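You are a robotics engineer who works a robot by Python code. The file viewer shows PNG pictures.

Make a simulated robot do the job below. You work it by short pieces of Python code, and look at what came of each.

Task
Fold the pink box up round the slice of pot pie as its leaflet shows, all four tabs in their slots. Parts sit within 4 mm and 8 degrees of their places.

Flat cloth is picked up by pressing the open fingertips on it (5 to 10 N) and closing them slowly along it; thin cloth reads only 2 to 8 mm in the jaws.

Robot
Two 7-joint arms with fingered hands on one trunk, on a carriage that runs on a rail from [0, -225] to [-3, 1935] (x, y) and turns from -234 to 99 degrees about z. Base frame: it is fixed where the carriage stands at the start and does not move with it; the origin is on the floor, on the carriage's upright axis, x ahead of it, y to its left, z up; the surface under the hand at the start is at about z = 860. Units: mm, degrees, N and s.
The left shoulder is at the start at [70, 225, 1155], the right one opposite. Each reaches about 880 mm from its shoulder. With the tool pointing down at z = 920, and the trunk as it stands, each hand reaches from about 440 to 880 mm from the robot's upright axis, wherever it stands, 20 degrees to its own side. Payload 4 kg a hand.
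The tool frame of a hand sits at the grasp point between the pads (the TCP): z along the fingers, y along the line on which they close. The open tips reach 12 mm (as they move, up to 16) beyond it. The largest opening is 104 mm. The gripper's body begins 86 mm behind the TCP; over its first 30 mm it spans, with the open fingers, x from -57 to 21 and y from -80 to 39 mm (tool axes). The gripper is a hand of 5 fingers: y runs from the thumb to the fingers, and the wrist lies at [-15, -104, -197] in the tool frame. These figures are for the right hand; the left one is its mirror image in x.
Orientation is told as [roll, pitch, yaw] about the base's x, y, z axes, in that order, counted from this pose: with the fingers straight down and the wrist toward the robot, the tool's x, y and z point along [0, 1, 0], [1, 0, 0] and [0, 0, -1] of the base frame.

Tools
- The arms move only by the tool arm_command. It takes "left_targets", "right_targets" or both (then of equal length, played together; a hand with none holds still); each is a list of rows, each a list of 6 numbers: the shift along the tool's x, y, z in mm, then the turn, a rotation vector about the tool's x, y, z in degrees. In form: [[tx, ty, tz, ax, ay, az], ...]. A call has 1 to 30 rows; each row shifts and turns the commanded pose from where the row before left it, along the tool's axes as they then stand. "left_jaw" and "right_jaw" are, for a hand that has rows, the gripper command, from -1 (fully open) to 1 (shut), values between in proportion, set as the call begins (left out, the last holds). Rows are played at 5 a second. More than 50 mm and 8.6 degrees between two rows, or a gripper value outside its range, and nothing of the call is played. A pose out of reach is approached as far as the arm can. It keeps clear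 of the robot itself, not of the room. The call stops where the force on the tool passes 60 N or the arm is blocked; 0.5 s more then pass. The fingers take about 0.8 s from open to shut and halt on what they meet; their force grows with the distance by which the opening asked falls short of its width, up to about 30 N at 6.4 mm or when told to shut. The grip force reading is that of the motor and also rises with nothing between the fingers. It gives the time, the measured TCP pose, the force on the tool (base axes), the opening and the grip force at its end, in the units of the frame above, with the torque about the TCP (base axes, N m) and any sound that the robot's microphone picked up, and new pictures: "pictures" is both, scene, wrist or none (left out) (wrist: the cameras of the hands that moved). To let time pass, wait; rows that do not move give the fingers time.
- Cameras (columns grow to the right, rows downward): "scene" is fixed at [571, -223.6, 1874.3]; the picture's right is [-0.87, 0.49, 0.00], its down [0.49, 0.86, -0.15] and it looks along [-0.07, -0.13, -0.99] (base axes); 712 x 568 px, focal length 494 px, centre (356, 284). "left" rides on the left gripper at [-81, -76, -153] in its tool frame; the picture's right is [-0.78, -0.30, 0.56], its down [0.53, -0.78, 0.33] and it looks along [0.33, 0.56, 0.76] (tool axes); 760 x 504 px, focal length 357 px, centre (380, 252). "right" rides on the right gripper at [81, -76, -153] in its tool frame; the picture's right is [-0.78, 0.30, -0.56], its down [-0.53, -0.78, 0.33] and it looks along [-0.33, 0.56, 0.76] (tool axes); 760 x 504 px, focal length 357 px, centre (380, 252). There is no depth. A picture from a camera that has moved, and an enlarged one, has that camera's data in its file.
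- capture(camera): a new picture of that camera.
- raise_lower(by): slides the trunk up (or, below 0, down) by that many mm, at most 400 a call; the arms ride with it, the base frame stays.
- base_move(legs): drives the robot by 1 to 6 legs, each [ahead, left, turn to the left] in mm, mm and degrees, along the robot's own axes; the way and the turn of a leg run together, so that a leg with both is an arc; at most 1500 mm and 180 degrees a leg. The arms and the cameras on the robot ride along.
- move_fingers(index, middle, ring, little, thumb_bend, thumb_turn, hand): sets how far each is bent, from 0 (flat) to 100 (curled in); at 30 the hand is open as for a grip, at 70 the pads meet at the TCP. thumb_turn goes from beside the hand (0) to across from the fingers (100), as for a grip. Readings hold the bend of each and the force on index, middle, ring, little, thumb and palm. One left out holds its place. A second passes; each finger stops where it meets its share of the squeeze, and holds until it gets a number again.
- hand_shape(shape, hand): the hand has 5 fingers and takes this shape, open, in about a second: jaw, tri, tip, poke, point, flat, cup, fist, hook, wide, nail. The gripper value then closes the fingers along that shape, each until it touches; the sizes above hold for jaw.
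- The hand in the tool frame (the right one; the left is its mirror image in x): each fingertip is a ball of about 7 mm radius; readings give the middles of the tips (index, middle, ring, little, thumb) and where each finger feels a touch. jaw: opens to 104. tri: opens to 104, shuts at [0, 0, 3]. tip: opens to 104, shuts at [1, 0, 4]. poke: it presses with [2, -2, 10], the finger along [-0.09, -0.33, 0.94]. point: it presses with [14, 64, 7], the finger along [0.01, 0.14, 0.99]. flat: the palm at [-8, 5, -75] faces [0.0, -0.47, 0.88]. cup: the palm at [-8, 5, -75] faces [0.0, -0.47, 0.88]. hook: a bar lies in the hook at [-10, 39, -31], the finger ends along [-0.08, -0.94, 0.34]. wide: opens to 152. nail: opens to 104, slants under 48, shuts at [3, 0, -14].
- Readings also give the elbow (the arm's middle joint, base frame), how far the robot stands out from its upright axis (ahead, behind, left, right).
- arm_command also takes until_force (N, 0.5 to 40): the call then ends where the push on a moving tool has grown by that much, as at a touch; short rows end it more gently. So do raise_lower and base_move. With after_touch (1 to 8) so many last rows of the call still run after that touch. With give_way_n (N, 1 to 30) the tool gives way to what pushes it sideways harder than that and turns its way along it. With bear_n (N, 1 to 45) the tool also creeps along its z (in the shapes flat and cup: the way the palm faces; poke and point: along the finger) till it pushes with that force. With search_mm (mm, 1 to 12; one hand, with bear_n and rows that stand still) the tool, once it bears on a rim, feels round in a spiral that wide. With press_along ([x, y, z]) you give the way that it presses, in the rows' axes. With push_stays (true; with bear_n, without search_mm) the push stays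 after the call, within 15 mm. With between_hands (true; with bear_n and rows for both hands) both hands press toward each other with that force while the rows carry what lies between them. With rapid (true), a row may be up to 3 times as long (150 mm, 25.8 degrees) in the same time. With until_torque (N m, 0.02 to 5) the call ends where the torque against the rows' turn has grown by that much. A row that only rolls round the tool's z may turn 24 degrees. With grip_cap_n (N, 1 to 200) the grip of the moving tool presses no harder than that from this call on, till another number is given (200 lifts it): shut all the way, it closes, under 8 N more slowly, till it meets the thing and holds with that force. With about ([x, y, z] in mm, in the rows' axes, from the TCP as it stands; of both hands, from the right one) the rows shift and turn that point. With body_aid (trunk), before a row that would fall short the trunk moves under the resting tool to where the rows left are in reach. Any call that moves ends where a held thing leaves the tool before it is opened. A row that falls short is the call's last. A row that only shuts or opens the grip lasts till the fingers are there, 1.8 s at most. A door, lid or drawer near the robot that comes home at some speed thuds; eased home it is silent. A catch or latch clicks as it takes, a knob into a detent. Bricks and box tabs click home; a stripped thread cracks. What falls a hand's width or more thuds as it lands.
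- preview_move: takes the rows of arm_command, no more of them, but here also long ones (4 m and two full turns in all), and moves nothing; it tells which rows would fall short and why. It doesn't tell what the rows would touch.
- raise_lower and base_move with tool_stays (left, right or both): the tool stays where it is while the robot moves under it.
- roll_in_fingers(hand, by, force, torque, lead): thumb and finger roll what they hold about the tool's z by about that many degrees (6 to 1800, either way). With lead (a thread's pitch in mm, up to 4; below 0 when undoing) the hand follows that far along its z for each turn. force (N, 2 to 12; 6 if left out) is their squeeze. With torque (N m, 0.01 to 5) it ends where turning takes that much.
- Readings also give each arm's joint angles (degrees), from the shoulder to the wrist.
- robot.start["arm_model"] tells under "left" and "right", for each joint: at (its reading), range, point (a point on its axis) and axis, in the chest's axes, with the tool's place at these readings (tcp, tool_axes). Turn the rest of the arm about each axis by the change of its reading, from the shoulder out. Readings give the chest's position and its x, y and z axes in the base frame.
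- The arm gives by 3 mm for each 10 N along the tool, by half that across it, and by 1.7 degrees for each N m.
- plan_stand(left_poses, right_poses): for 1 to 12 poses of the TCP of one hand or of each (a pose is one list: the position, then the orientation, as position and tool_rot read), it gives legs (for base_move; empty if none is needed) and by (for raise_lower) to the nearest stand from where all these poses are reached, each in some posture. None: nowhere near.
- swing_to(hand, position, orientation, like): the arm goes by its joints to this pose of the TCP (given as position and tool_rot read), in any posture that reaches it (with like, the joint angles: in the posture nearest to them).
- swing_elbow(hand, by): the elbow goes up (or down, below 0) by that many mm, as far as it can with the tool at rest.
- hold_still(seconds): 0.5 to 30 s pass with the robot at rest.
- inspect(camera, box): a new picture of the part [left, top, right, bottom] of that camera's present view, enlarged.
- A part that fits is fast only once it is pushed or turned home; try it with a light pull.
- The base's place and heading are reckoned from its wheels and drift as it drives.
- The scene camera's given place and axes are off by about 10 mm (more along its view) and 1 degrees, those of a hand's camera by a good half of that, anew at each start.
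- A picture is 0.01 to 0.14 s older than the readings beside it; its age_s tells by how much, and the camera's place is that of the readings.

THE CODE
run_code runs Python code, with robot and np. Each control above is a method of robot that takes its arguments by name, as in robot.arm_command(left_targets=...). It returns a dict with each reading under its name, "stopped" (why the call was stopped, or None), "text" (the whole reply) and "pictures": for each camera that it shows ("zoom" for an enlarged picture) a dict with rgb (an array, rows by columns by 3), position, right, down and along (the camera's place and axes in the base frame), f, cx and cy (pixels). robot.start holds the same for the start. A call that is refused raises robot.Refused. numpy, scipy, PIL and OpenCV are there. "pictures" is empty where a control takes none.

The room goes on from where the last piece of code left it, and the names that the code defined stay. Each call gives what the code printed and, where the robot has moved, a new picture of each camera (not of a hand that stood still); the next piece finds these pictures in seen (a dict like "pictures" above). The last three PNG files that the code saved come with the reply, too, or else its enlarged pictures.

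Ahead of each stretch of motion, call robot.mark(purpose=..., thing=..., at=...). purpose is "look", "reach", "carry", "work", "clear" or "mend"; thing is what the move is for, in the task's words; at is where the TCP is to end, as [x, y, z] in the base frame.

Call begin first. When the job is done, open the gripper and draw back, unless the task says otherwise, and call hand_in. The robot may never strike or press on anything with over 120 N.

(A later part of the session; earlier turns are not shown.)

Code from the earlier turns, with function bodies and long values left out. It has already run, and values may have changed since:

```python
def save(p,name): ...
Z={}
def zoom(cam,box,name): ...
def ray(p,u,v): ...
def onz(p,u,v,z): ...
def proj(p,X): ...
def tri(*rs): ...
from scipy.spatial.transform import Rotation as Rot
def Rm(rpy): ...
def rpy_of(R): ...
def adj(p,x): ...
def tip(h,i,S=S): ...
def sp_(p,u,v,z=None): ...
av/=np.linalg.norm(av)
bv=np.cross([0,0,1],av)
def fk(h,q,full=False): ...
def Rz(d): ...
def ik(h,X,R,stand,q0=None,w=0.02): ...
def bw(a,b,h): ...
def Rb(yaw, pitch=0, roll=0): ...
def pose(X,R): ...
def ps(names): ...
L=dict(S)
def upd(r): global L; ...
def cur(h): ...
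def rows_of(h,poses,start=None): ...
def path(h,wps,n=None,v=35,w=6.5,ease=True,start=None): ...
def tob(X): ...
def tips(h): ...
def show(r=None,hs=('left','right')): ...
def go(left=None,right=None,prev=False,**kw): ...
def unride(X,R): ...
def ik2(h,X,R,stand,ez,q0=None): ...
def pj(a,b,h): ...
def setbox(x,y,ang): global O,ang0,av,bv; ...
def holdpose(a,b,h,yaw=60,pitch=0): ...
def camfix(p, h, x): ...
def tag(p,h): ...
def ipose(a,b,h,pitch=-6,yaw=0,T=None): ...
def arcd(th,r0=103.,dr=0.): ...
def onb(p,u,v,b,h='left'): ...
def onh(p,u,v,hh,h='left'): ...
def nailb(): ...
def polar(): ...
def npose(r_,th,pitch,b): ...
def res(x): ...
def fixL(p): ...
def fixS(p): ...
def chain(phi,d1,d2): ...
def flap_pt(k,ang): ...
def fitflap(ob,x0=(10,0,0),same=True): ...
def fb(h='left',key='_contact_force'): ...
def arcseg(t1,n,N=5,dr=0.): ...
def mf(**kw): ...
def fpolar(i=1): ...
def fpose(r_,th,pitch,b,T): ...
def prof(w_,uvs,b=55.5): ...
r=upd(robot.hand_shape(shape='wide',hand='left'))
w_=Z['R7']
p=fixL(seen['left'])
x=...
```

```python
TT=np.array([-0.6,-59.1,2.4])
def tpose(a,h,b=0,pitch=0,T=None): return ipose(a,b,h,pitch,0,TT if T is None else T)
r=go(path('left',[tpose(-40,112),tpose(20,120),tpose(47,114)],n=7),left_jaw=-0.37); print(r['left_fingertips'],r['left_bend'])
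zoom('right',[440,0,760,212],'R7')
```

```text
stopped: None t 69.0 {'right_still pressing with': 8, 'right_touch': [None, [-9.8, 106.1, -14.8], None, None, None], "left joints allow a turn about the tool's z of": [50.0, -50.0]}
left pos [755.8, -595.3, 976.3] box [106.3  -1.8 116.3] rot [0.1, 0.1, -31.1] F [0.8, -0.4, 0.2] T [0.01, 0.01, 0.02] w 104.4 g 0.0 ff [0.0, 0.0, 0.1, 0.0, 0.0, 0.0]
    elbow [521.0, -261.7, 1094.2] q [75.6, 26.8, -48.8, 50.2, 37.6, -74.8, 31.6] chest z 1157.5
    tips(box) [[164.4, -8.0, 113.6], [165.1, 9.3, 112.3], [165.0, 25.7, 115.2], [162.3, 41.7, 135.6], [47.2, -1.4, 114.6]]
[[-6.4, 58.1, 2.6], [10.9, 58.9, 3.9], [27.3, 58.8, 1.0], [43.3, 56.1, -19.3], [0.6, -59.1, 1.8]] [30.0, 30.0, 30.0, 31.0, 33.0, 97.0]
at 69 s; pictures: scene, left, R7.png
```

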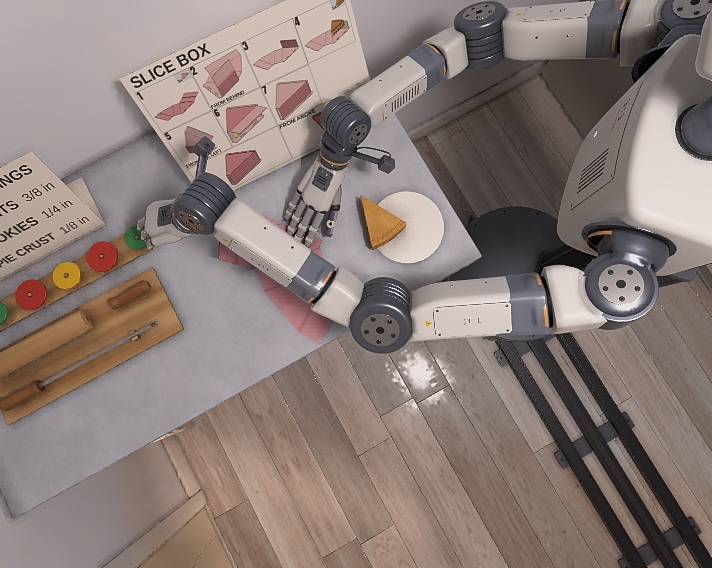

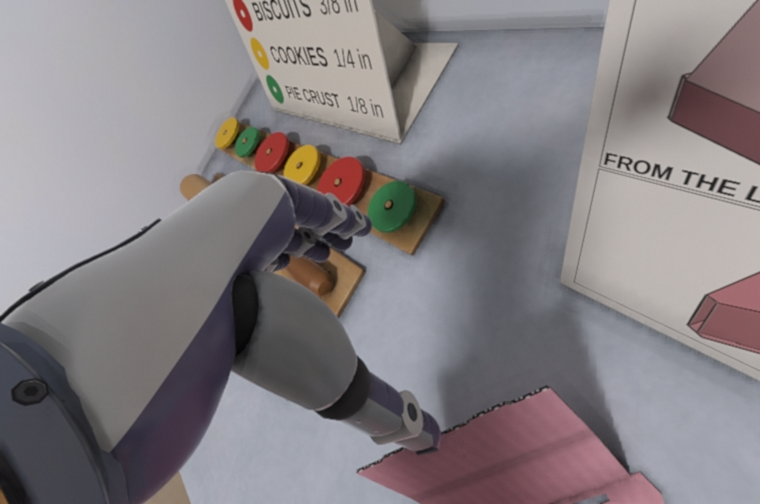

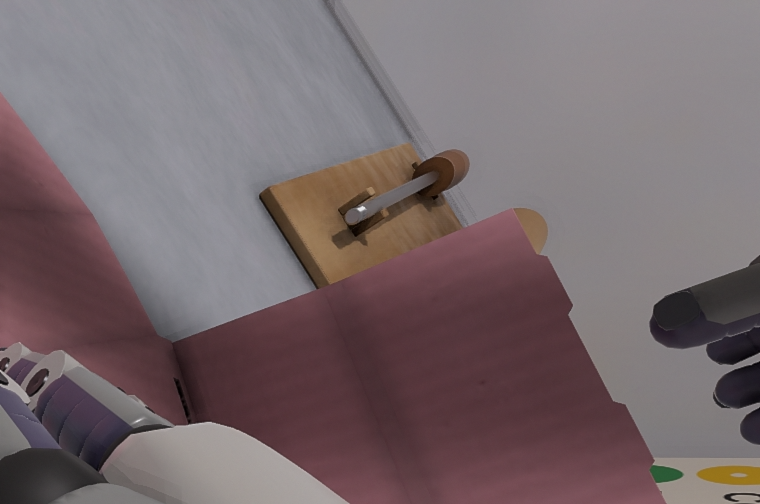

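```python
p=fixL(zoom('left',[340,340,620,504],'L8'));w_=Z['R7']
print(proj(p,tips('left')[4]),proj(w_,tips('left')[4]))
prof(w_,[(173,343),(317,288),(332,282),(514,208)])
p0=fixL(seen['left'])
x=fitflap([('endR',p0,547,386),('endL',p0,358,470),('hingeR',p0,643,472),('flapR0',p0,633,476),('c1L',w_,317,288),('flapL0',w_,173,343),('endL',w_,514,208)],x0=(60,0,0))
print(chain(x[3],x[4],x[4]))
print(onh(p0,547,386,94),onh(p0,358,470,94))
```

```text
[224.7 306.9] [673.9 322.4]
[[0.8, 2.4], [23.3, 44.9], [25.3, 49.1], [47.3, 96.2]]
len [48.1  4.7 52. ] ang [62.2 64.2 65. ]
shift [ 0.1 -0.5 -0.2] angles [63.6  0.3  0.3] rms 0.65
[array([0. , 1.5]), array([21.8, 45.5]), array([24.9, 51.7]), array([45.6, 94.5])]
[ 42.5 -51.8  94. ] [42.5 55.5 94. ]
at 69 s; pictures: L8.png
```

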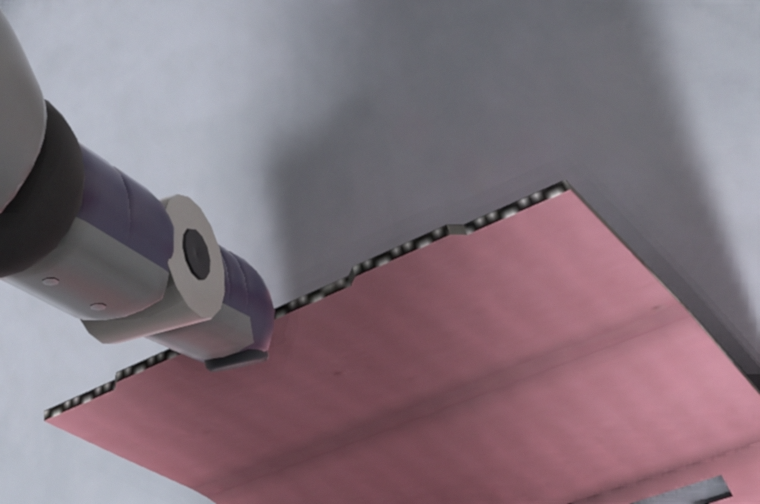

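```python
TT=np.array(L['left_fingertips'][4])
def uvec(d): return np.array([np.cos(np.radians(d)),np.sin(np.radians(d))])
def thumbC(phi,de,b0=-28,extra=0):
    c=chain(phi,de/2,de/2);psi=phi+de;Em=c[3]+1.0*uvec(psi-90)
    if psi<=180+b0: return Em+7.7*uvec(90+b0)
    s=7*np.radians(psi-180-b0)+extra;return c[3]-s*uvec(psi)+8.9*uvec(psi-90)
seq=[(64,4),(64,14),(65,24),(66,35),(68,47),(70,58)]
Cs=[thumbC(*s) for s in seq];print(np.array(Cs))
robot.mark(purpose='work',thing='inner back wall of the pink box',at=[float(v) for v in bw(-4,0,26)])
ps_=[tpose(48.5,108),tpose(48.5,103),tpose(48,100.5)]+[tpose(*c) for c in Cs]
r=go(ps_); print(fb(),r.get('left_touch'))
zoom('right',[400,0,720,212],'R7')
```

```text
[[ 46.7 102.5]
 [ 38.3 105.3]
 [ 27.7 107.1]
 [ 16.3 106.9]
 [  2.6 104.3]
 [ -9.2  99.4]]
stopped: None t 71.3 {'right_still pressing with': 8, 'right_touch': [None, [-10.4, 105.8, -15.4], None, None, None], "left joints allow a turn about the tool's z of": [80.0, -80.0]}
left pos [709.8, -563.4, 959.6] box [50.4  1.6 99.6] rot [0.1, 0.0, -31.7] F [-0.5, -0.2, 0.8] T [0.0, 0.0, 0.01] w 104.4 g 0.1 ff [0.0, 0.0, 0.1, 0.0, 0.0, 0.1]
    elbow [535.6, -204.0, 1063.1] q [67.7, 35.2, -49.0, 71.9, 38.1, -81.0, 40.9] chest z 1157.3
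    tips(box) [[108.5, -5.2, 97.0], [109.4, 12.1, 95.7], [109.4, 28.4, 98.6], [106.8, 44.4, 119.0], [-8.7, 2.6, 97.8]]
[-0.3 -0.4  0.8] None
at 71 s; pictures: scene, left, R7.png
```

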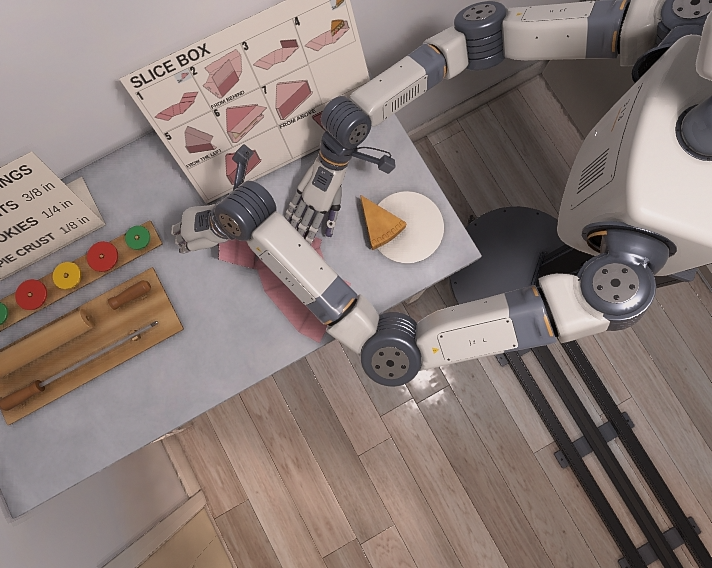

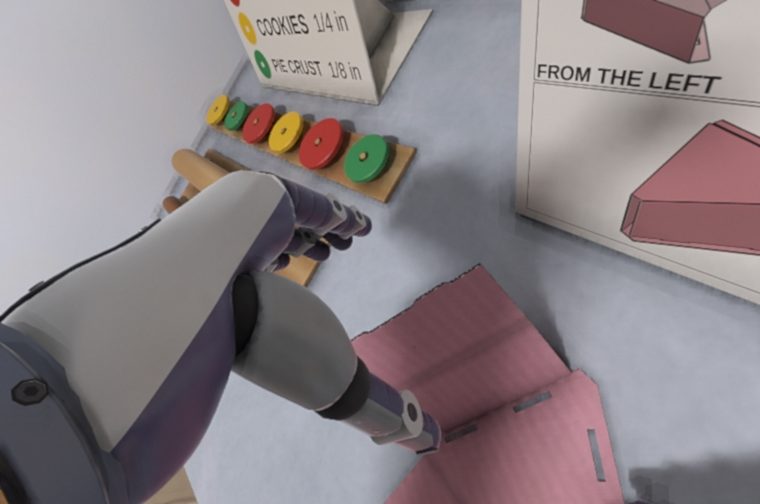

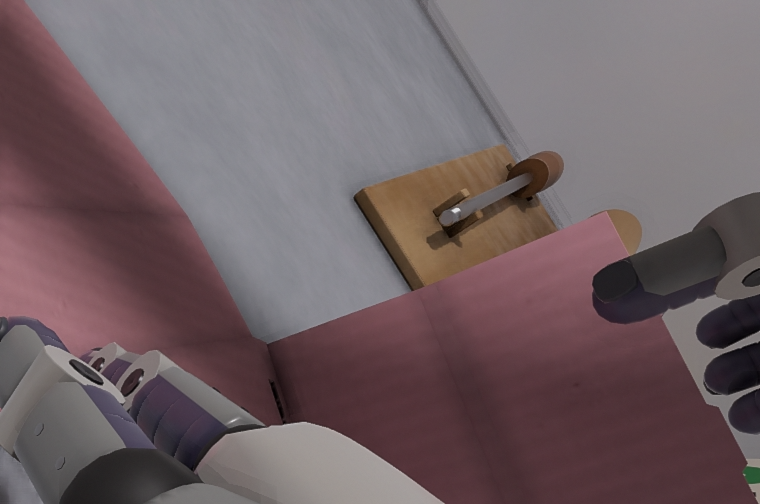

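```python
robot.mark(purpose='mend',thing='inner back wall of the pink box',at=[float(v) for v in tpose(49,103)[0]])
r=go(path('left',[tpose(15,114),tpose(42,115),tpose(49.5,105)],n=6))
robot.mark(purpose='work',thing='inner back wall of the pink box',at=[float(v) for v in bw(-4,0,26)])
r=go([tpose(*c) for c in [(48.8,102),(47.5,100),(45.5,98.3),(42.5,97),(38.5,96),(34,95.5),(31,95)]]); print(fb(),r.get('left_touch'))
zoom('right',[400,0,720,212],'R7')
```

```text
stopped: None t 73.0 {'right_still pressing with': 8, 'right_touch': [None, [-10.1, 105.9, -14.2], None, None, None], "left joints allow a turn about the tool's z of": [50.0, -50.0]}
left pos [755.4, -595.7, 968.2] box [106.2  -2.4 108.2] rot [0.0, -0.1, -31.1] F [0.2, 0.6, -0.8] T [0.02, 0.01, -0.03] w 104.4 g 0.0 ff [0.0, 0.0, 0.0, 0.1, 0.1, 0.1]
    elbow [518.6, -261.2, 1089.2] q [74.9, 26.8, -49.2, 50.4, 37.5, -74.0, 32.1] chest z 1157.4
    tips(box) [[164.3, -8.5, 105.7], [165.0, 8.8, 104.4], [164.9, 25.2, 107.3], [162.1, 41.1, 127.6], [47.1, -2.0, 106.3]]
stopped: None t 75.0 {'right_still pressing with': 8, 'right_touch': [None, [-10.2, 106.3, -14.6], None, None, None], "left joints allow a turn about the tool's z of": [60.0, -60.0]}
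left pos [745.3, -585.8, 956.3] box [92.4  0.9 96.3] rot [0.1, -0.2, -31.0] F [0.0, 0.6, 0.6] T [0.01, -0.03, -0.02] w 104.4 g 0.1 ff [0.0, 0.0, 0.0, 0.0, 0.1, 0.0]
    elbow [523.1, -242.7, 1074.4] q [71.6, 29.4, -48.8, 57.1, 37.0, -75.5, 35.0] chest z 1157.3
    tips(box) [[150.5, -5.2, 93.9], [151.2, 12.1, 92.6], [151.0, 28.5, 95.6], [148.2, 44.4, 115.9], [30.3, 0.9, 95.0]]
[-0.3  0.5  0.6] None
at 75 s; pictures: scene, left, R7.png
```

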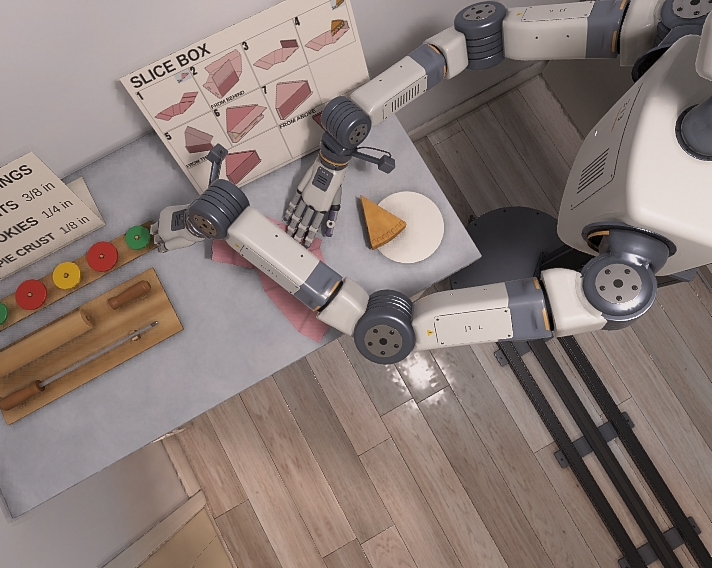

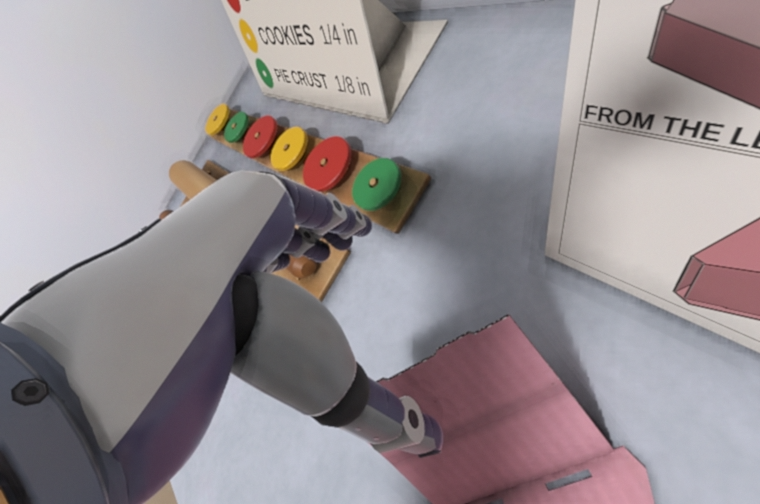

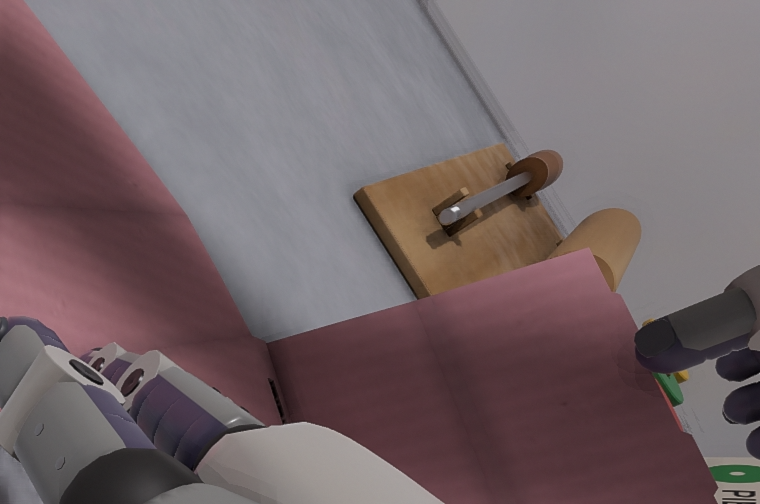

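```python
w_=Z['R7']
prof(w_,[(267,342),(413,301),(428,297),(589,247)])
p0=fixL(seen['left'])
x=fitflap([('endR',p0,507,315),('hingeR',p0,624,447),('flapR0',p0,614,451),('baseC',p0,645,466),('c1L',w_,413,301),('flapL0',w_,267,342),('endL',w_,589,247)],x0=(60,0,0))
print(chain(x[3],x[4],x[4])); print(L['left_fingertips'],L['left_bend'],proj(w_,tips('left')[4]))
```

```text
[[0.3, 2.6], [31.6, 41.3], [34.8, 45.1], [63.7, 85.5]]
len [49.8  5.  49.7] ang [51.1 49.5 54.5]
shift [ 1.   0.9 -0.6] angles [53.3  0.4  0.4] rms 0.64
[array([0. , 1.5]), array([29.4, 40.9]), array([33.4, 46.4]), array([61.3, 85. ])]
[[-6.4, 58.1, 2.6], [10.9, 58.9, 3.9], [27.3, 58.8, 1.0], [43.3, 56.1, -19.3], [0.4, -62.1, 1.1]] [30.0, 30.0, 30.0, 31.0, 30.0, 97.0] [659.1 340.1]
at 75 s; pictures: none, as the robot has not moved
```

```python
MF=np.array([10.8,105.8,-20.1]); RF=Rb(-10,7,-5.7)
def mpose(a,h,b=24,R=None): R=RF if R is None else R; return bw(a,b,h)-R@MF,R
print(tob(mpose(80,84)[0]))
robot.mark(purpose='mend',thing='inner back wall of the pink box',at=[float(v) for v in mpose(80,86)[0]])
r=go(path('left',[(bw(60,8,112),Rb(-2,1)),(bw(-25,28,112),Rb(-8,4,-4))],n=6))
r=upd(robot.hand_shape(shape='flat',hand='left')); print(r['left_fingertips'],r['left_bend'])
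r=go(path('left',[mpose(82,100)],n=4)); print(r['left_fingertips'],r['left_bend'])
zoom('right',[420,0,760,226],'R7')
```

```text
[-23.4  28.   52.4]
stopped: None t 76.6 {'right_still pressing with': 8, 'right_touch': [None, [-10.0, 105.7, -14.5], None, None, None], "left joints allow a turn about the tool's z of": [130.0, -150.0]}
left pos [657.5, -502.2, 972.0] box [-26.1  26.7 112. ] rot [-4.0, -3.8, -39.2] F [0.6, 0.3, -0.4] T [0.0, -0.03, 0.02] w 104.4 g 0.1 ff [0.0, 0.0, 0.0, 0.0, 0.0, 0.0]
    elbow [539.0, -111.5, 1042.7] q [57.6, 49.7, -42.9, 97.3, 45.4, -80.1, 43.7] chest z 1154.7
    tips(box) [[30.6, 12.2, 113.7], [33.9, 29.1, 111.3], [36.0, 45.5, 113.0], [34.4, 63.3, 131.9], [-85.9, 35.0, 107.0]]
[[-10.9, 91.2, -18.8], [10.6, 104.0, -17.7], [33.5, 94.1, -20.8], [52.6, 71.4, -32.1], [-47.2, 51.7, -45.0]] [3.0, 2.0, 2.0, 5.0, 32.0, 8.0]
stopped: None t 78.9 {'right_still pressing with': 8, 'right_touch': [None, [-11.2, 105.7, -15.1], None, None, None], "left joints allow a turn about the tool's z of": [140.0, -160.0]}
left pos [661.9, -503.2, 928.1] box [-21.8  28.1  68.1] rot [-5.9, -7.2, -40.7] F [0.2, 0.7, 0.1] T [0.0, -0.02, -0.01] w 0.0 g 0.2 ff [0.0, 0.1, 0.1, 0.0, 0.1, 0.1]
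    elbow [530.4, -88.1, 1030.6] q [50.8, 52.0, -43.5, 97.8, 43.0, -68.9, 44.6] chest z 1156.6
    tips(box) [[68.0, 3.1, 105.3], [82.6, 23.4, 99.0], [76.8, 47.6, 101.0], [58.6, 74.1, 107.8], [22.3, -14.2, 125.7]]
[[-12.6, 96.6, -24.1], [10.5, 106.8, -18.8], [33.0, 97.5, -24.4], [55.1, 76.2, -36.2], [-39.6, 57.2, -47.0]] [0.0, 1.0, 0.0, 0.0, 70.0, 0.0]
at 79 s; pictures: scene, left, R7.png
```

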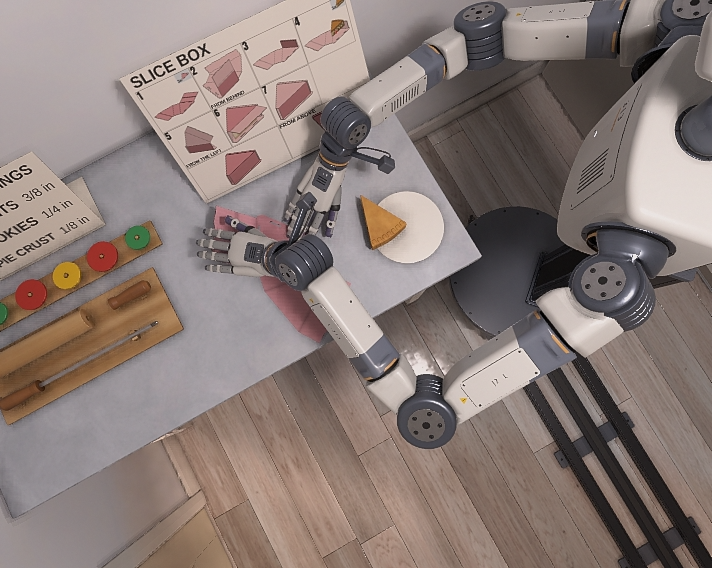

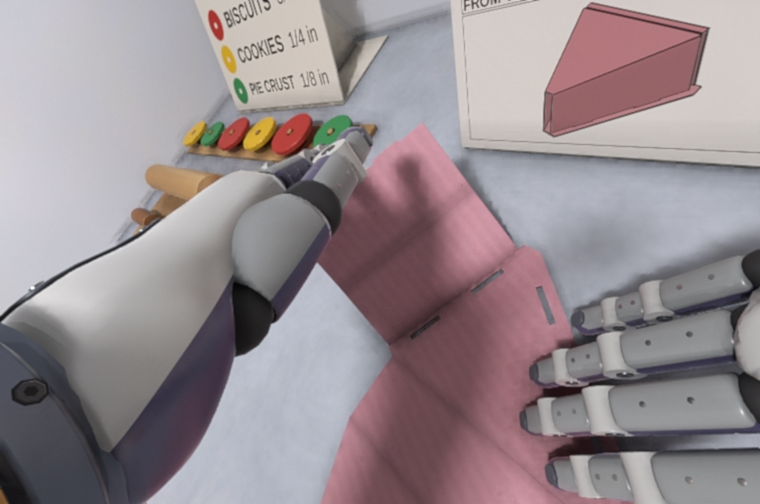

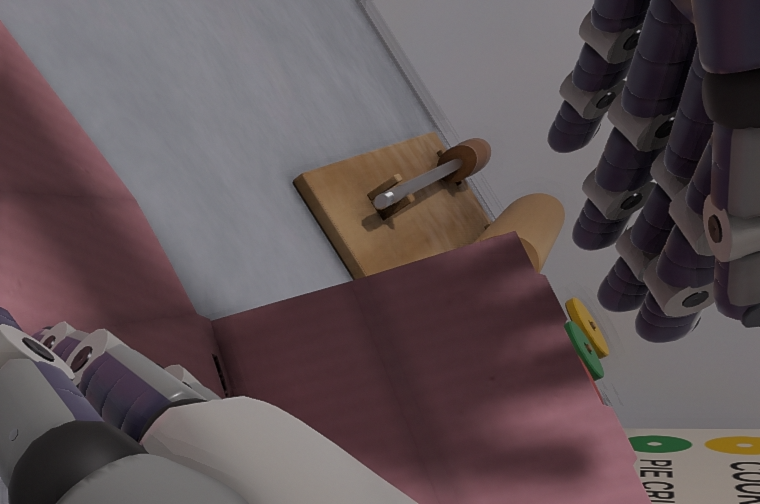

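```python
MF=np.array(L['left_fingertips'][1])
def padC(phi,de,over=16):
    c=chain(phi,de/2,de/2);psi=phi+de;E=c[3]+2*uvec(psi)+1.0*uvec(psi-90)
    return E+over*uvec(-30)+7.7*uvec(60)
seq=[(53,0),(46,17),(41,31),(39,44),(39,56),(40,66)]
Cs=[padC(*s) for s in seq];print(np.array(Cs))
robot.mark(purpose='work',thing='inner back wall of the pink box',at=[float(v) for v in mpose(2,33)[0]])
ps_=[mpose(81.5,93),mpose(80.5,86)]+[mpose(*(c-[0,1.5])) for c in Cs]
r=go(ps_); print(fb(),r.get('left_touch'))
zoom('right',[400,0,740,226],'R7')
```

```text
[[82.1 83.9]
 [79.2 84.8]
 [74.8 85. ]
 [66.2 86.2]
 [55.2 86.9]
 [44.6 86.3]]
stopped: None t 81.0 {'left_touch': [[-11.9, 95.5, -23.2], [9.9, 91.8, -27.1], [32.4, 87.7, -28.2], None, None], 'right_still pressing with': 8, 'right_touch': [None, [-10.6, 105.5, -14.8], None, None, None], "left joints allow a turn about the tool's z of": [200.0, -130.0]}
left pos [631.4, -482.0, 918.8] box [-58.9  30.4  58.8] rot [-5.6, -7.6, -40.8] F [0.4, -1.4, 4.3] T [-0.2, -0.27, -0.02] w 0.0 g 0.1 ff [2.0, 1.0, 1.5, 0.0, 0.0, 0.0]
    elbow [526.5, -60.8, 1024.5] q [45.8, 55.7, -42.7, 106.6, 40.4, -69.7, 50.2] chest z 1156.6
    tips(box) [[31.7, 5.5, 100.6], [44.1, 25.2, 91.5], [39.8, 48.8, 92.6], [21.3, 76.2, 99.3], [-15.3, -12.2, 116.6]]
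[ 1.1 -1.   4.3] [[-11.9, 95.5, -23.2], [9.9, 91.8, -27.1], [32.4, 87.7, -28.2], None, None]
at 81 s; pictures: scene, left, R7.png
```

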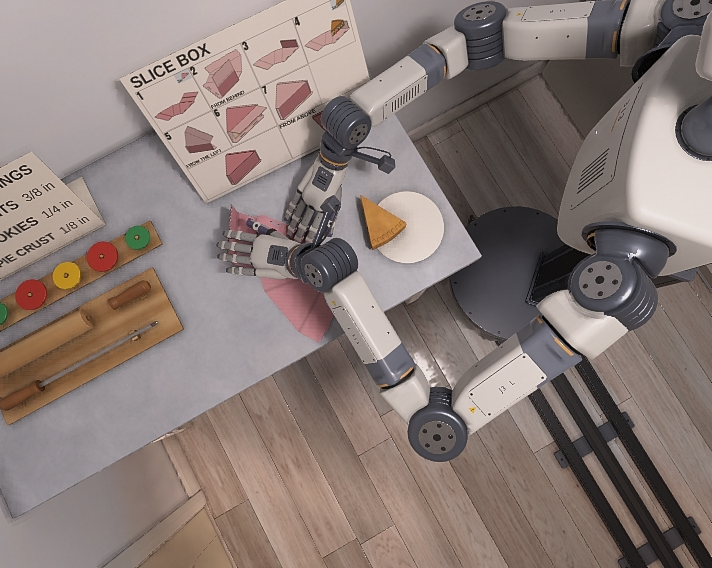

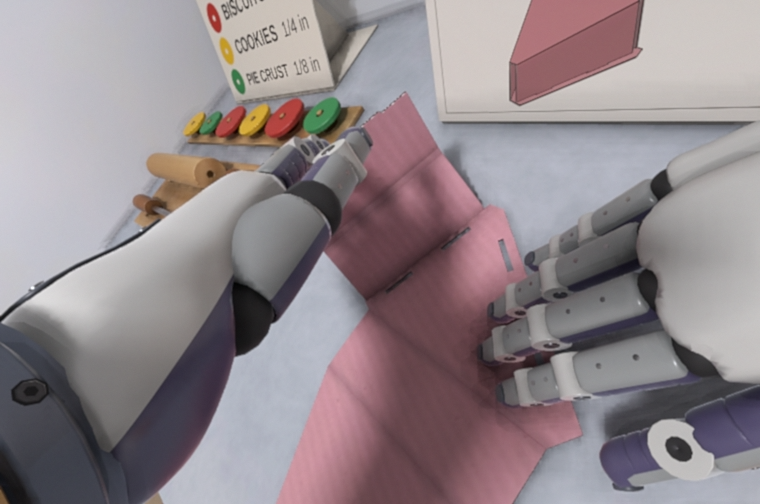

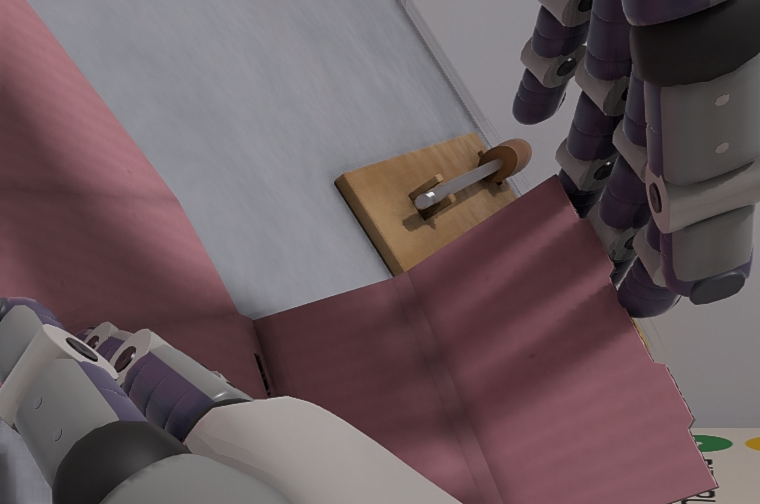

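```python
w_=Z['R7']
prof(w_,[(254,320),(393,277),(409,271),(555,175)])
P,R=cur('left')
print([tob(P+R@np.array(t)) for t in L['left_touch'] if t is not None]); print(L['left_fingertips'])
p0=fixL(seen['left'])
x=fitflap([('endR',p0,405,92),('c1R',p0,443,155),('hingeR',p0,491,205),('flapR0',p0,484,209),('baseC',p0,504,211),('flapL0',p0,367,299),('c1L',w_,393,277),('c2L',w_,409,271),('flapL0',w_,254,320),('endL',w_,555,175)],x0=(60,10,10))
print(chain(x[3],x[4],x[4]))
```

```text
[[1.2, 4.8], [30.2, 45.2], [32.7, 50.0], [30.5, 98.2]]
len [49.7  5.4 48.3] ang [54.4 61.9 92.5]
[array([29.8,  5.8, 95.5]), array([29.6, 28.3, 96.7]), array([29.4, 51.1, 95.1])]
[[-12.4, 98.1, -28.0], [10.0, 105.8, -19.9], [32.2, 97.9, -24.3], [55.1, 76.2, -36.2], [-39.6, 57.2, -47.0]]
shift [-0.9  0.3 -2.4] angles [58.7 16.5 16.5] rms 1.15
[array([0. , 1.5]), array([25.5, 43.4]), array([27.3, 50.1]), array([26. , 97.7])]
at 81 s; pictures: none, as the robot has not moved
```

```python
def Eof(phi,de): c=chain(phi,de/2,de/2);return c[3]+2*uvec(phi+de)
E0=np.array([29.6,96.7]);P,R=cur('left')
seq=[(53,44),(50,55),(47,67),(45,79),(43,90),(42,99),(42,104)]
Es=[Eof(*s) for s in seq];print(np.array(Es),Eof(56,36))
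ps_=[(P+av*(e[0]-E0[0])+np.array([0,0,e[1]-E0[1]]),R) for e in Es]
go(ps_,prev=True)
r=go(ps_); P,R=cur('left');print(fb(),[tob(P+R@np.array(t)) for t in r.get('left_touch',[]) if t is not None]); show(None,['right'])
zoom('right',[400,0,740,226],'R7')
```

```text
[[25.3 96.6]
 [20.2 93.8]
 [14.5 89.5]
 [ 7.6 84.2]
 [ 2.3 78.2]
 [-2.2 72.5]
 [-5.1 69. ]] [27.6 98.4]
every row is in reach
left fingertips at the last pose, as now bent (base frame): [[666.0, -532.0, 928.0], [686.0, -522.0, 918.0], [695.0, -499.0, 920.0], [693.0, -467.0, 926.0], [616.0, -524.0, 944.0]]
stopped: None t 83.0 {'left_touch': [[-11.0, 58.4, -49.0], None, None, None, [-43.9, 61.6, -44.2]], 'right_still pressing with': 8, 'right_touch': [None, [-10.9, 105.7, -14.7], None, None, None], "left joints allow a turn about the tool's z of": [210.0, -120.0]}
left pos [600.1, -464.4, 888.2] box [-94.8  29.2  28.2] rot [-5.7, -7.1, -40.7] F [-0.2, 0.0, 2.0] T [-0.13, -0.07, -0.02] w 0.0 g 0.1 ff [1.2, 0.1, 0.1, 0.1, 0.9, 0.0]
    elbow [514.1, -40.8, 1020.1] q [39.7, 58.1, -43.0, 112.7, 36.6, -68.4, 55.6] chest z 1155.2
    tips(box) [[-4.8, 4.3, 67.3], [8.6, 24.4, 58.6], [3.5, 49.1, 60.7], [-14.3, 75.1, 67.9], [-52.4, -14.7, 85.2]]
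[-0.2 -0.1  2. ] [array([-44.7,  14.7,  84.9]), array([-46.8, -18.6,  83.8])]
right pos [492.0, -533.7, 844.4] box [-151.1  -86.2  -15.6] rot [-0.3, -1.7, 28.9] F [-0.1, 0.5, 7.0] T [0.34, -0.79, 0.01] w 0.0 g 0.0 ff [0.1, 7.8, 0.0, 0.1, 0.0, 0.0]
    elbow [85.4, -637.6, 1009.1] q [63.0, 1.0, -68.3, 67.5, 70.2, -60.6, -21.6] chest z 1155.2
    tips(box) [[-114.8, 2.7, 12.7], [-89.6, -0.3, 7.2], [-75.2, -16.9, 10.6], [-69.4, -50.6, 20.2], [-158.5, -19.2, 32.6]]
at 83 s; pictures: scene, left, R7.png
```

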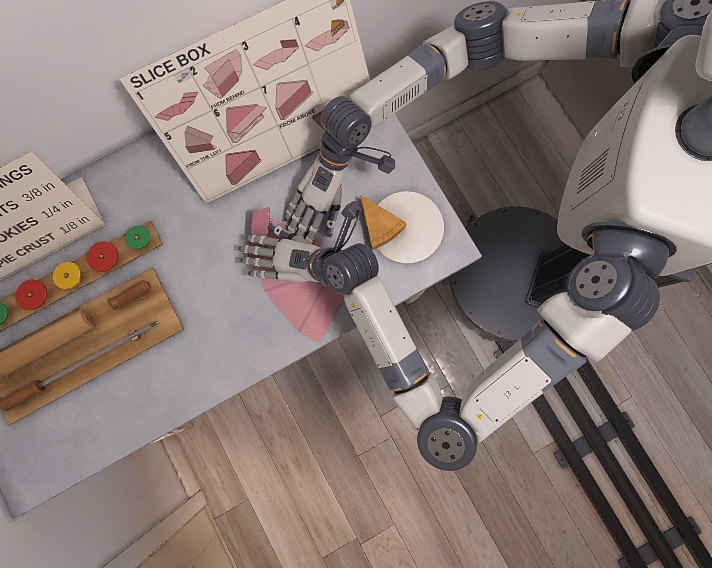

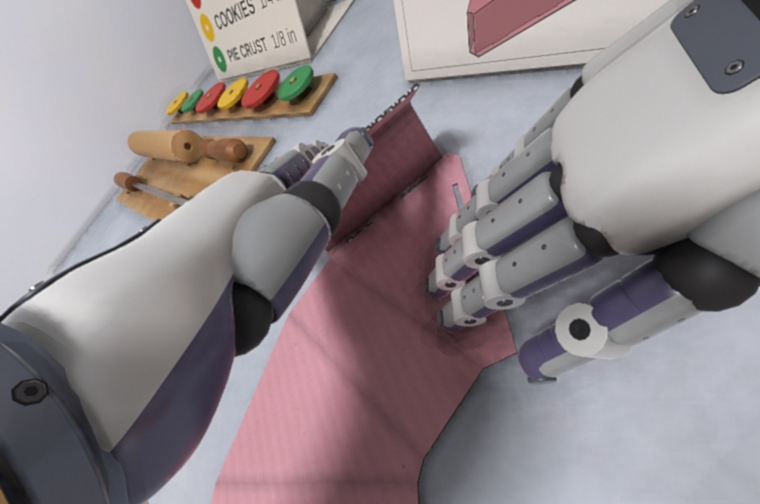

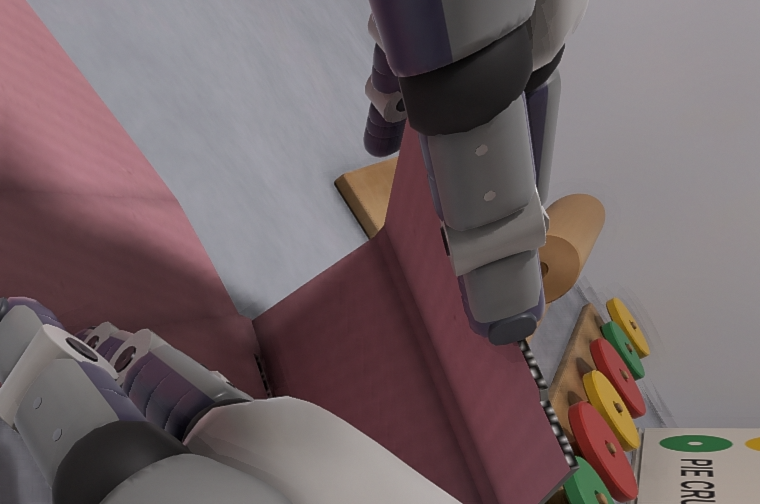

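```python
w_=Z['R7']
prof(w_,[(254,320),(373,240),(385,226),(410,120)])
print(onb(w_,573,467,-55.2,'right'))
p0=fixL(seen['left'])
x=fitflap([('endR',p0,417,87),('hingeR',p0,448,153),('flapR0',p0,443,156),('baseC',p0,459,155),('flapL0',p0,329,250),('c1L',w_,373,240),('c2L',w_,385,226),('flapL0',w_,254,320),('endR',w_,573,467)],x0=(90,20,20),same=False)
print(chain(x[3],x[4],x[5]))
zoom('left',[300,60,560,300],'L8');zoom('scene',[220,190,340,286],'S6')
```

```text
[[0.5, 5.4], [1.2, 53.0], [-1.7, 58.7], [-39.1, 85.2]]
len [47.5  6.4 45.8] ang [ 89.2 117.1 144.7]
[-40.  -55.2  86.9]
shift [ 0.1 -1.4 -1. ] angles [92.2 14.2 38.2] rms 1.38
[array([0. , 1.5]), array([-1.9, 50.6]), array([-3.8, 57.2]), array([-42.7,  84.7])]
at 83 s; pictures: L8.png, S6.png
```

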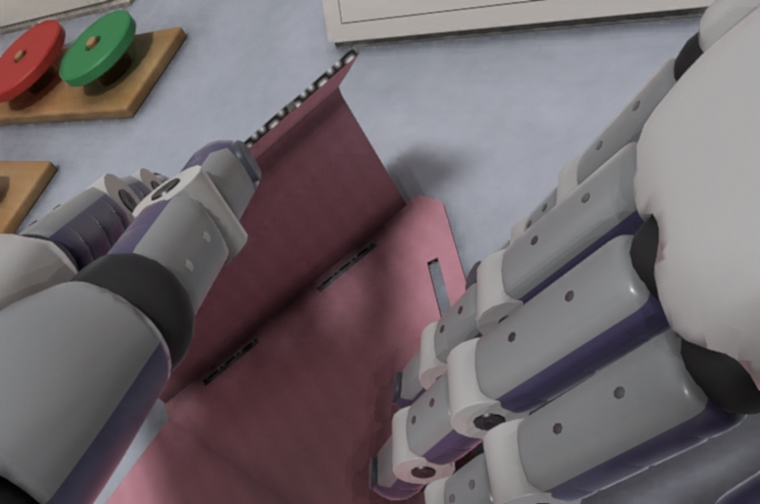

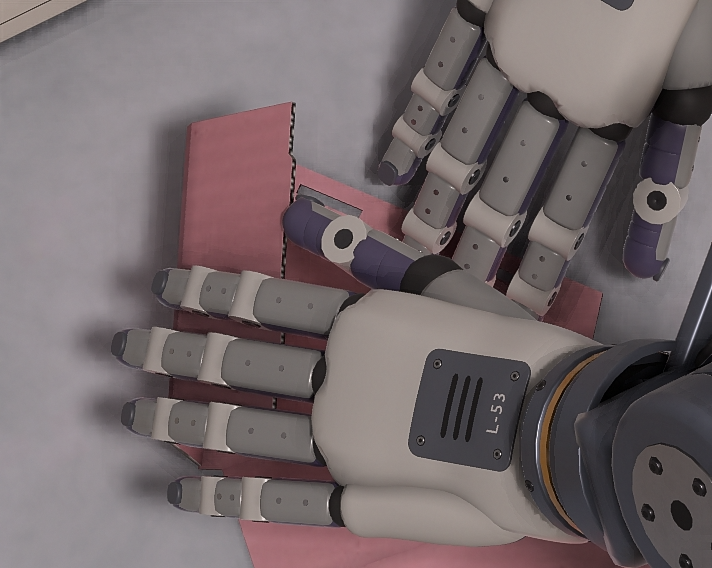

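```python
P,R=cur('left');Ec=np.array([-45.,84.5]);Pe=bw(Ec[0],5,Ec[1])
print(Eof(90,57))
def about(Pn,dp): Q=Rot.from_rotvec(-bv*np.radians(dp)).as_matrix(); return Pn+Q@(P-Pe),Q@R
seq=[(85,62,1),(76,72,3),(66,84,5),(56,96,7),(47,108,9),(39,118,10.5),(34,125,11.5),(32,128,12)]
ps_=[]
for ph,de,dp in seq:
    e=Eof(ph,de);print(e,end=' ');ps_.append(about(bw(e[0],5,e[1]),dp))
print(rpy_of(ps_[-1][1]),tob(ps_[-1][0]+ps_[-1][1]@np.array([-81,-76,-153])))
r=go(ps_,prev=True)
if 'every row' in r['text']:
    r=go(ps_); P,R=cur('left');print(fb(),[tob(P+R@np.array(t)) for t in r.get('left_touch',[]) if t is not None]); show(None,['right'])
zoom('right',[400,0,740,226],'R7')
```

```text
[-44.9  83.7]
[-40.3  83.6] [-32.8  81.8] [-25.1  77.7] [-18.   72.2] [-12.8  65.1] [-8.5 58.6] [-6.4 53.6] [-5.7 51.3] [ -3.6 -18.9 -41.2] [-176.1  -19.8  110.6]
every row is in reach
left fingertips at the last pose, as now bent (base frame): [[701.0, -554.0, 900.0], [724.0, -545.0, 896.0], [732.0, -521.0, 896.0], [729.0, -489.0, 900.0], [648.0, -544.0, 910.0]]
stopped: None t 85.1 {'left_touch': [[-10.9, 59.3, -49.8], None, None, None, [-44.2, 61.5, -45.1]], 'right_still pressing with': 8, 'right_touch': [None, [-10.6, 106.1, -15.4], None, None, None], "left joints allow a turn about the tool's z of": [40.0, -90.0]}
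left pos [645.9, -491.5, 845.4] box [-41.5  29.8 -14.6] rot [-3.6, -18.7, -41.3] F [-0.3, 0.5, 1.7] T [-0.11, -0.06, -0.02] w 95.9 g 0.0 ff [1.5, 0.0, 0.0, 0.0, 1.0, 0.0]
    elbow [504.8, -46.1, 992.4] q [34.6, 54.2, -45.0, 104.3, 18.4, -53.7, 59.1] chest z 1155.4
    tips(box) [[37.3, 4.9, 41.0], [53.2, 25.7, 37.9], [48.1, 49.5, 37.3], [29.2, 75.5, 40.8], [-12.1, -15.2, 50.4]]
[-0.5  0.3  1.7] [array([-3.5, 15.2, 52.1]), array([ -6.4, -18.3,  50.4])]
right pos [492.0, -534.0, 844.3] box [-151.   -86.5  -15.7] rot [-0.1, -1.7, 28.7] F [-0.1, 0.0, 8.7] T [0.35, -0.76, 0.05] w 0.0 g 0.0 ff [0.0, 7.8, 0.0, 0.1, 0.0, 0.0]
    elbow [85.3, -640.1, 1009.2] q [63.0, 1.0, -68.4, 67.5, 70.2, -60.6, -21.6] chest z 1155.4
    tips(box) [[-114.2, 2.2, 12.6], [-89.1, -0.8, 7.0], [-74.7, -17.5, 10.4], [-66.8, -51.0, 19.3], [-158.0, -19.5, 32.7]]
at 85 s; pictures: scene, left, R7.png
```

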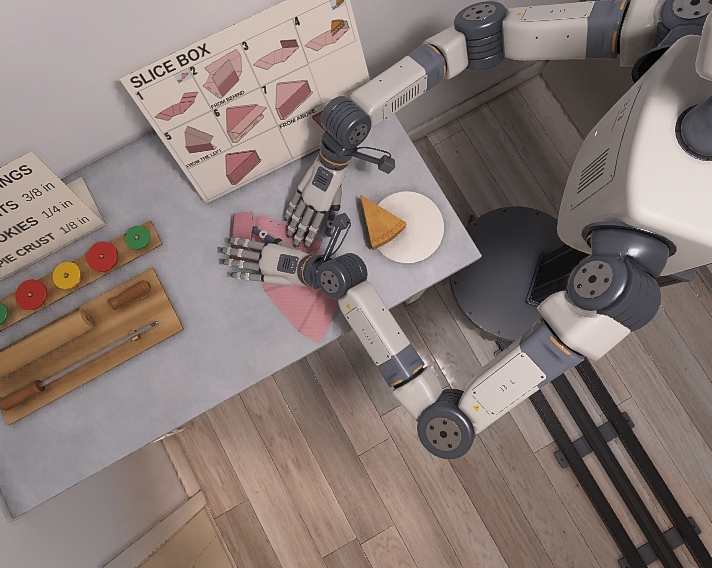

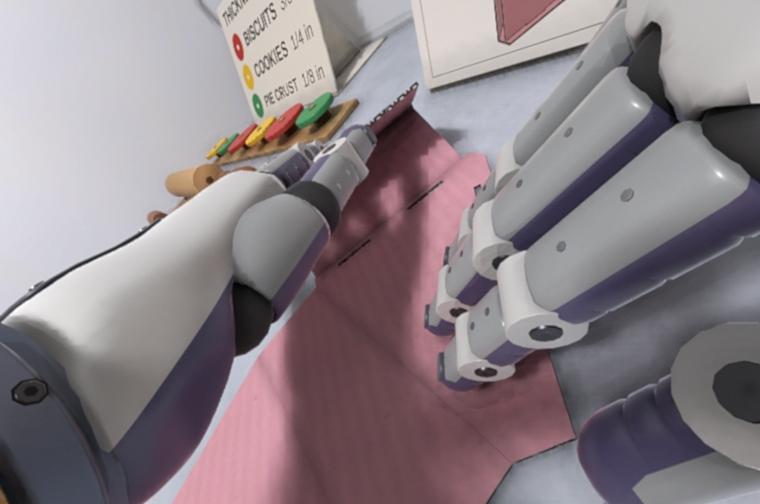

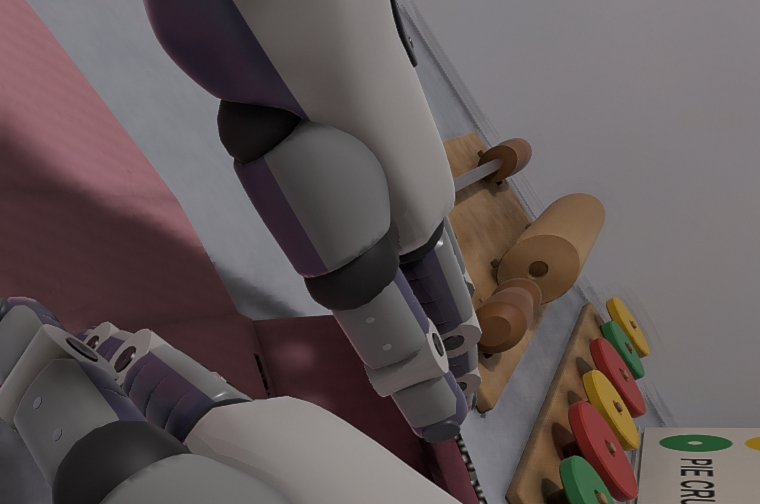

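```python
P,R=cur('left')
robot.mark(purpose='reach',thing='back wall of the pink box',at=[float(v) for v in bw(50,-5,112)])
ps_=[(P+av*a+np.array([0,0,h]),R) for a,h in [(0.5,4),(2,12),(4,22),(6,33),(9,46),(14,62)]]
ps_+=path('left',[(bw(48,-3,114),Rb(0))],n=4,ease=False,start=ps_[-1])
r=go(ps_)
r=upd(robot.hand_shape(shape='jaw',hand='left')); print(r['left_fingertips'])
zoom('right',[400,0,740,226],'R7')
```

```text
stopped: None t 87.7 {'right_still pressing with': 8, 'right_touch': [None, [-10.4, 105.8, -15.0], None, None, None], "left joints allow a turn about the tool's z of": [80.0, -80.0]}
left pos [702.3, -567.6, 974.8] box [ 46.2  -5.9 114.8] rot [-0.1, 0.1, -31.2] F [-0.1, -0.4, 0.9] T [0.03, -0.02, -0.02] w 0.0 g 0.0 ff [0.0, 0.0, 0.0, 0.0, 0.1, 0.0]
    elbow [531.1, -215.3, 1059.0] q [68.0, 33.7, -46.4, 72.5, 36.8, -84.1, 40.5] chest z 1155.4
    tips(box) [[142.4, -17.8, 138.9], [152.1, 5.5, 134.9], [143.2, 27.8, 138.7], [122.4, 49.4, 150.8], [103.2, -46.9, 162.7]]
[[-5.9, 61.1, 2.2], [9.7, 60.0, 3.8], [27.8, 61.9, -1.7], [44.8, 61.0, -21.6], [-8.7, -53.0, 4.2]]
at 89 s; pictures: scene, left, R7.png
```

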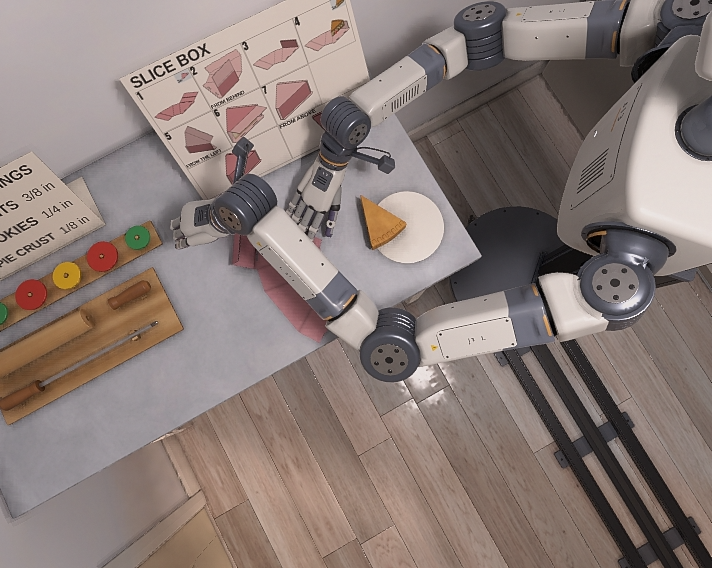

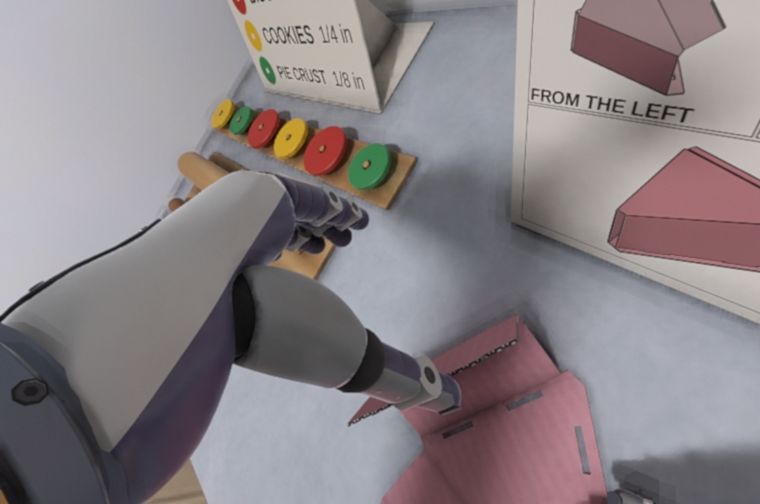

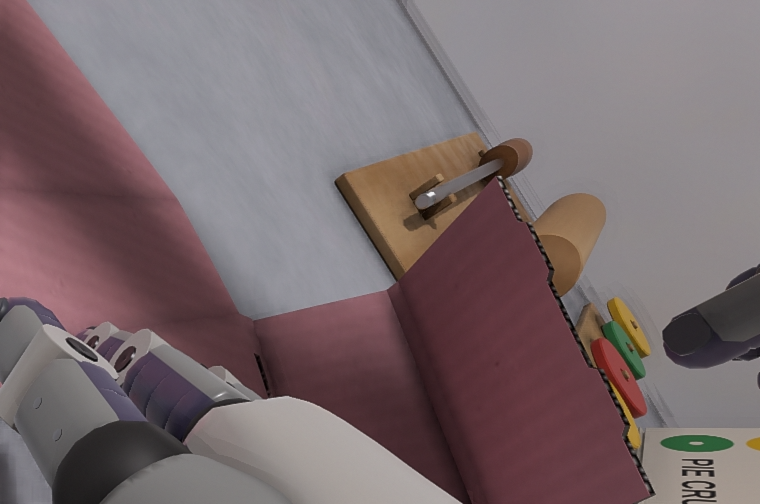

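```python
w_=Z['R7']
prof(w_,[(254,320),(387,290),(398,281),(497,178)])
p0=fixL(seen['left'])
x=fitflap([('endR',p0,517,342),('endL',p0,348,425),('c1R',p0,518,315),('hingeR',p0,568,371),('flapR0',p0,561,374),('baseC',p0,583,385),('flapL0',p0,421,437),('c1L',w_,387,290),('c2L',w_,398,281),('flapL0',w_,254,320),('endL',w_,497,178),('endR',w_,650,494)],x0=(50,30,30),same=False)
print(chain(x[3],x[4],x[5]))
```

```text
[[1.0, 5.1], [35.7, 40.1], [34.3, 45.0], [12.5, 87.9]]
len [49.3  5.1 48. ] ang [ 45.3 105.3 117. ]
shift [ 0.2 -1.7 -0.1] angles [49.8 45.  23.5] rms 1.05
[array([0. , 1.5]), array([31.7, 39. ]), array([31.1, 45.9]), array([ 8.6, 87.8])]
at 89 s; pictures: none, as the robot has not moved
```

```python
TT=np.array([0,-29.5,3.0])
def tp(a,h): return tpose(a,h,-5,0,TT)
r=go([tp(22,111),tp(30,104),tp(30,93),tp(28,85)],left_jaw=0.135); print(r['left_fingertips'])
robot.mark(purpose='work',thing='inner back wall of the pink box',at=[float(v) for v in bw(-4,-5,26)])
TT=np.array(r['left_fingertips'][4])
r=go([tp(*c) for c in [(22,82),(13,79),(3,75),(-5,69),(-11,61),(-14,52),(-14,44),(-13,39)]]);P,R=cur('left');print(fb(),[tob(P+R@np.array(t)) for t in r.get('left_touch',[]) if t is not None])
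zoom('right',[400,0,740,226],'R7')
```

```text
stopped: None t 90.0 {'right_still pressing with': 8, 'right_touch': [None, [-10.9, 105.7, -14.6], None, None, None], "left joints allow a turn about the tool's z of": [80.0, -70.0]}
left pos [713.9, -570.0, 947.8] box [57.3 -2.  87.8] rot [-0.2, -0.1, -31.3] F [0.5, 0.3, 0.3] T [-0.02, 0.04, 0.01] w 43.5 g 0.0 ff [0.0, 0.0, 0.0, 0.1, 0.0, 0.0]
    elbow [527.6, -214.7, 1054.2] q [66.6, 33.5, -47.8, 69.6, 36.4, -79.6, 40.4] chest z 1157.5
    tips(box) [[85.4, -8.5, 83.9], [86.3, 9.4, 83.6], [87.4, 25.1, 88.2], [88.5, 40.8, 99.5], [29.5, -1.9, 85.4]]
[[-6.5, 28.0, 4.0], [11.4, 28.9, 4.2], [27.0, 30.1, -0.4], [42.7, 31.2, -11.8], [0.1, -27.8, 2.4]]
stopped: None t 92.2 {'left_touch': [None, None, None, None, [-0.1, -27.4, 8.5]], 'right_still pressing with': 8, 'right_touch': [None, [-11.2, 106.3, -14.9], None, None, None], "left joints allow a turn about the tool's z of": [100.0, -90.0]}
left pos [678.5, -549.8, 902.0] box [16.6 -3.1 42. ] rot [0.3, 0.3, -31.2] F [0.1, -0.4, 2.3] T [0.04, 0.04, 0.0] w 45.2 g 0.1 ff [0.0, 0.0, 0.0, 0.0, 1.6, 0.0]
    elbow [524.9, -184.3, 1023.4] q [58.6, 36.9, -47.9, 80.4, 34.1, -80.5, 46.7] chest z 1157.5
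    tips(box) [[47.1, -9.9, 38.2], [45.5, 8.4, 37.7], [46.7, 24.0, 42.4], [47.8, 39.6, 53.9], [-14.8, -2.9, 39.7]]
[ 0.3 -0.3  2.3] [array([-10.8,  -3.2,  33.6])]
at 92 s; pictures: scene, left, R7.png
```

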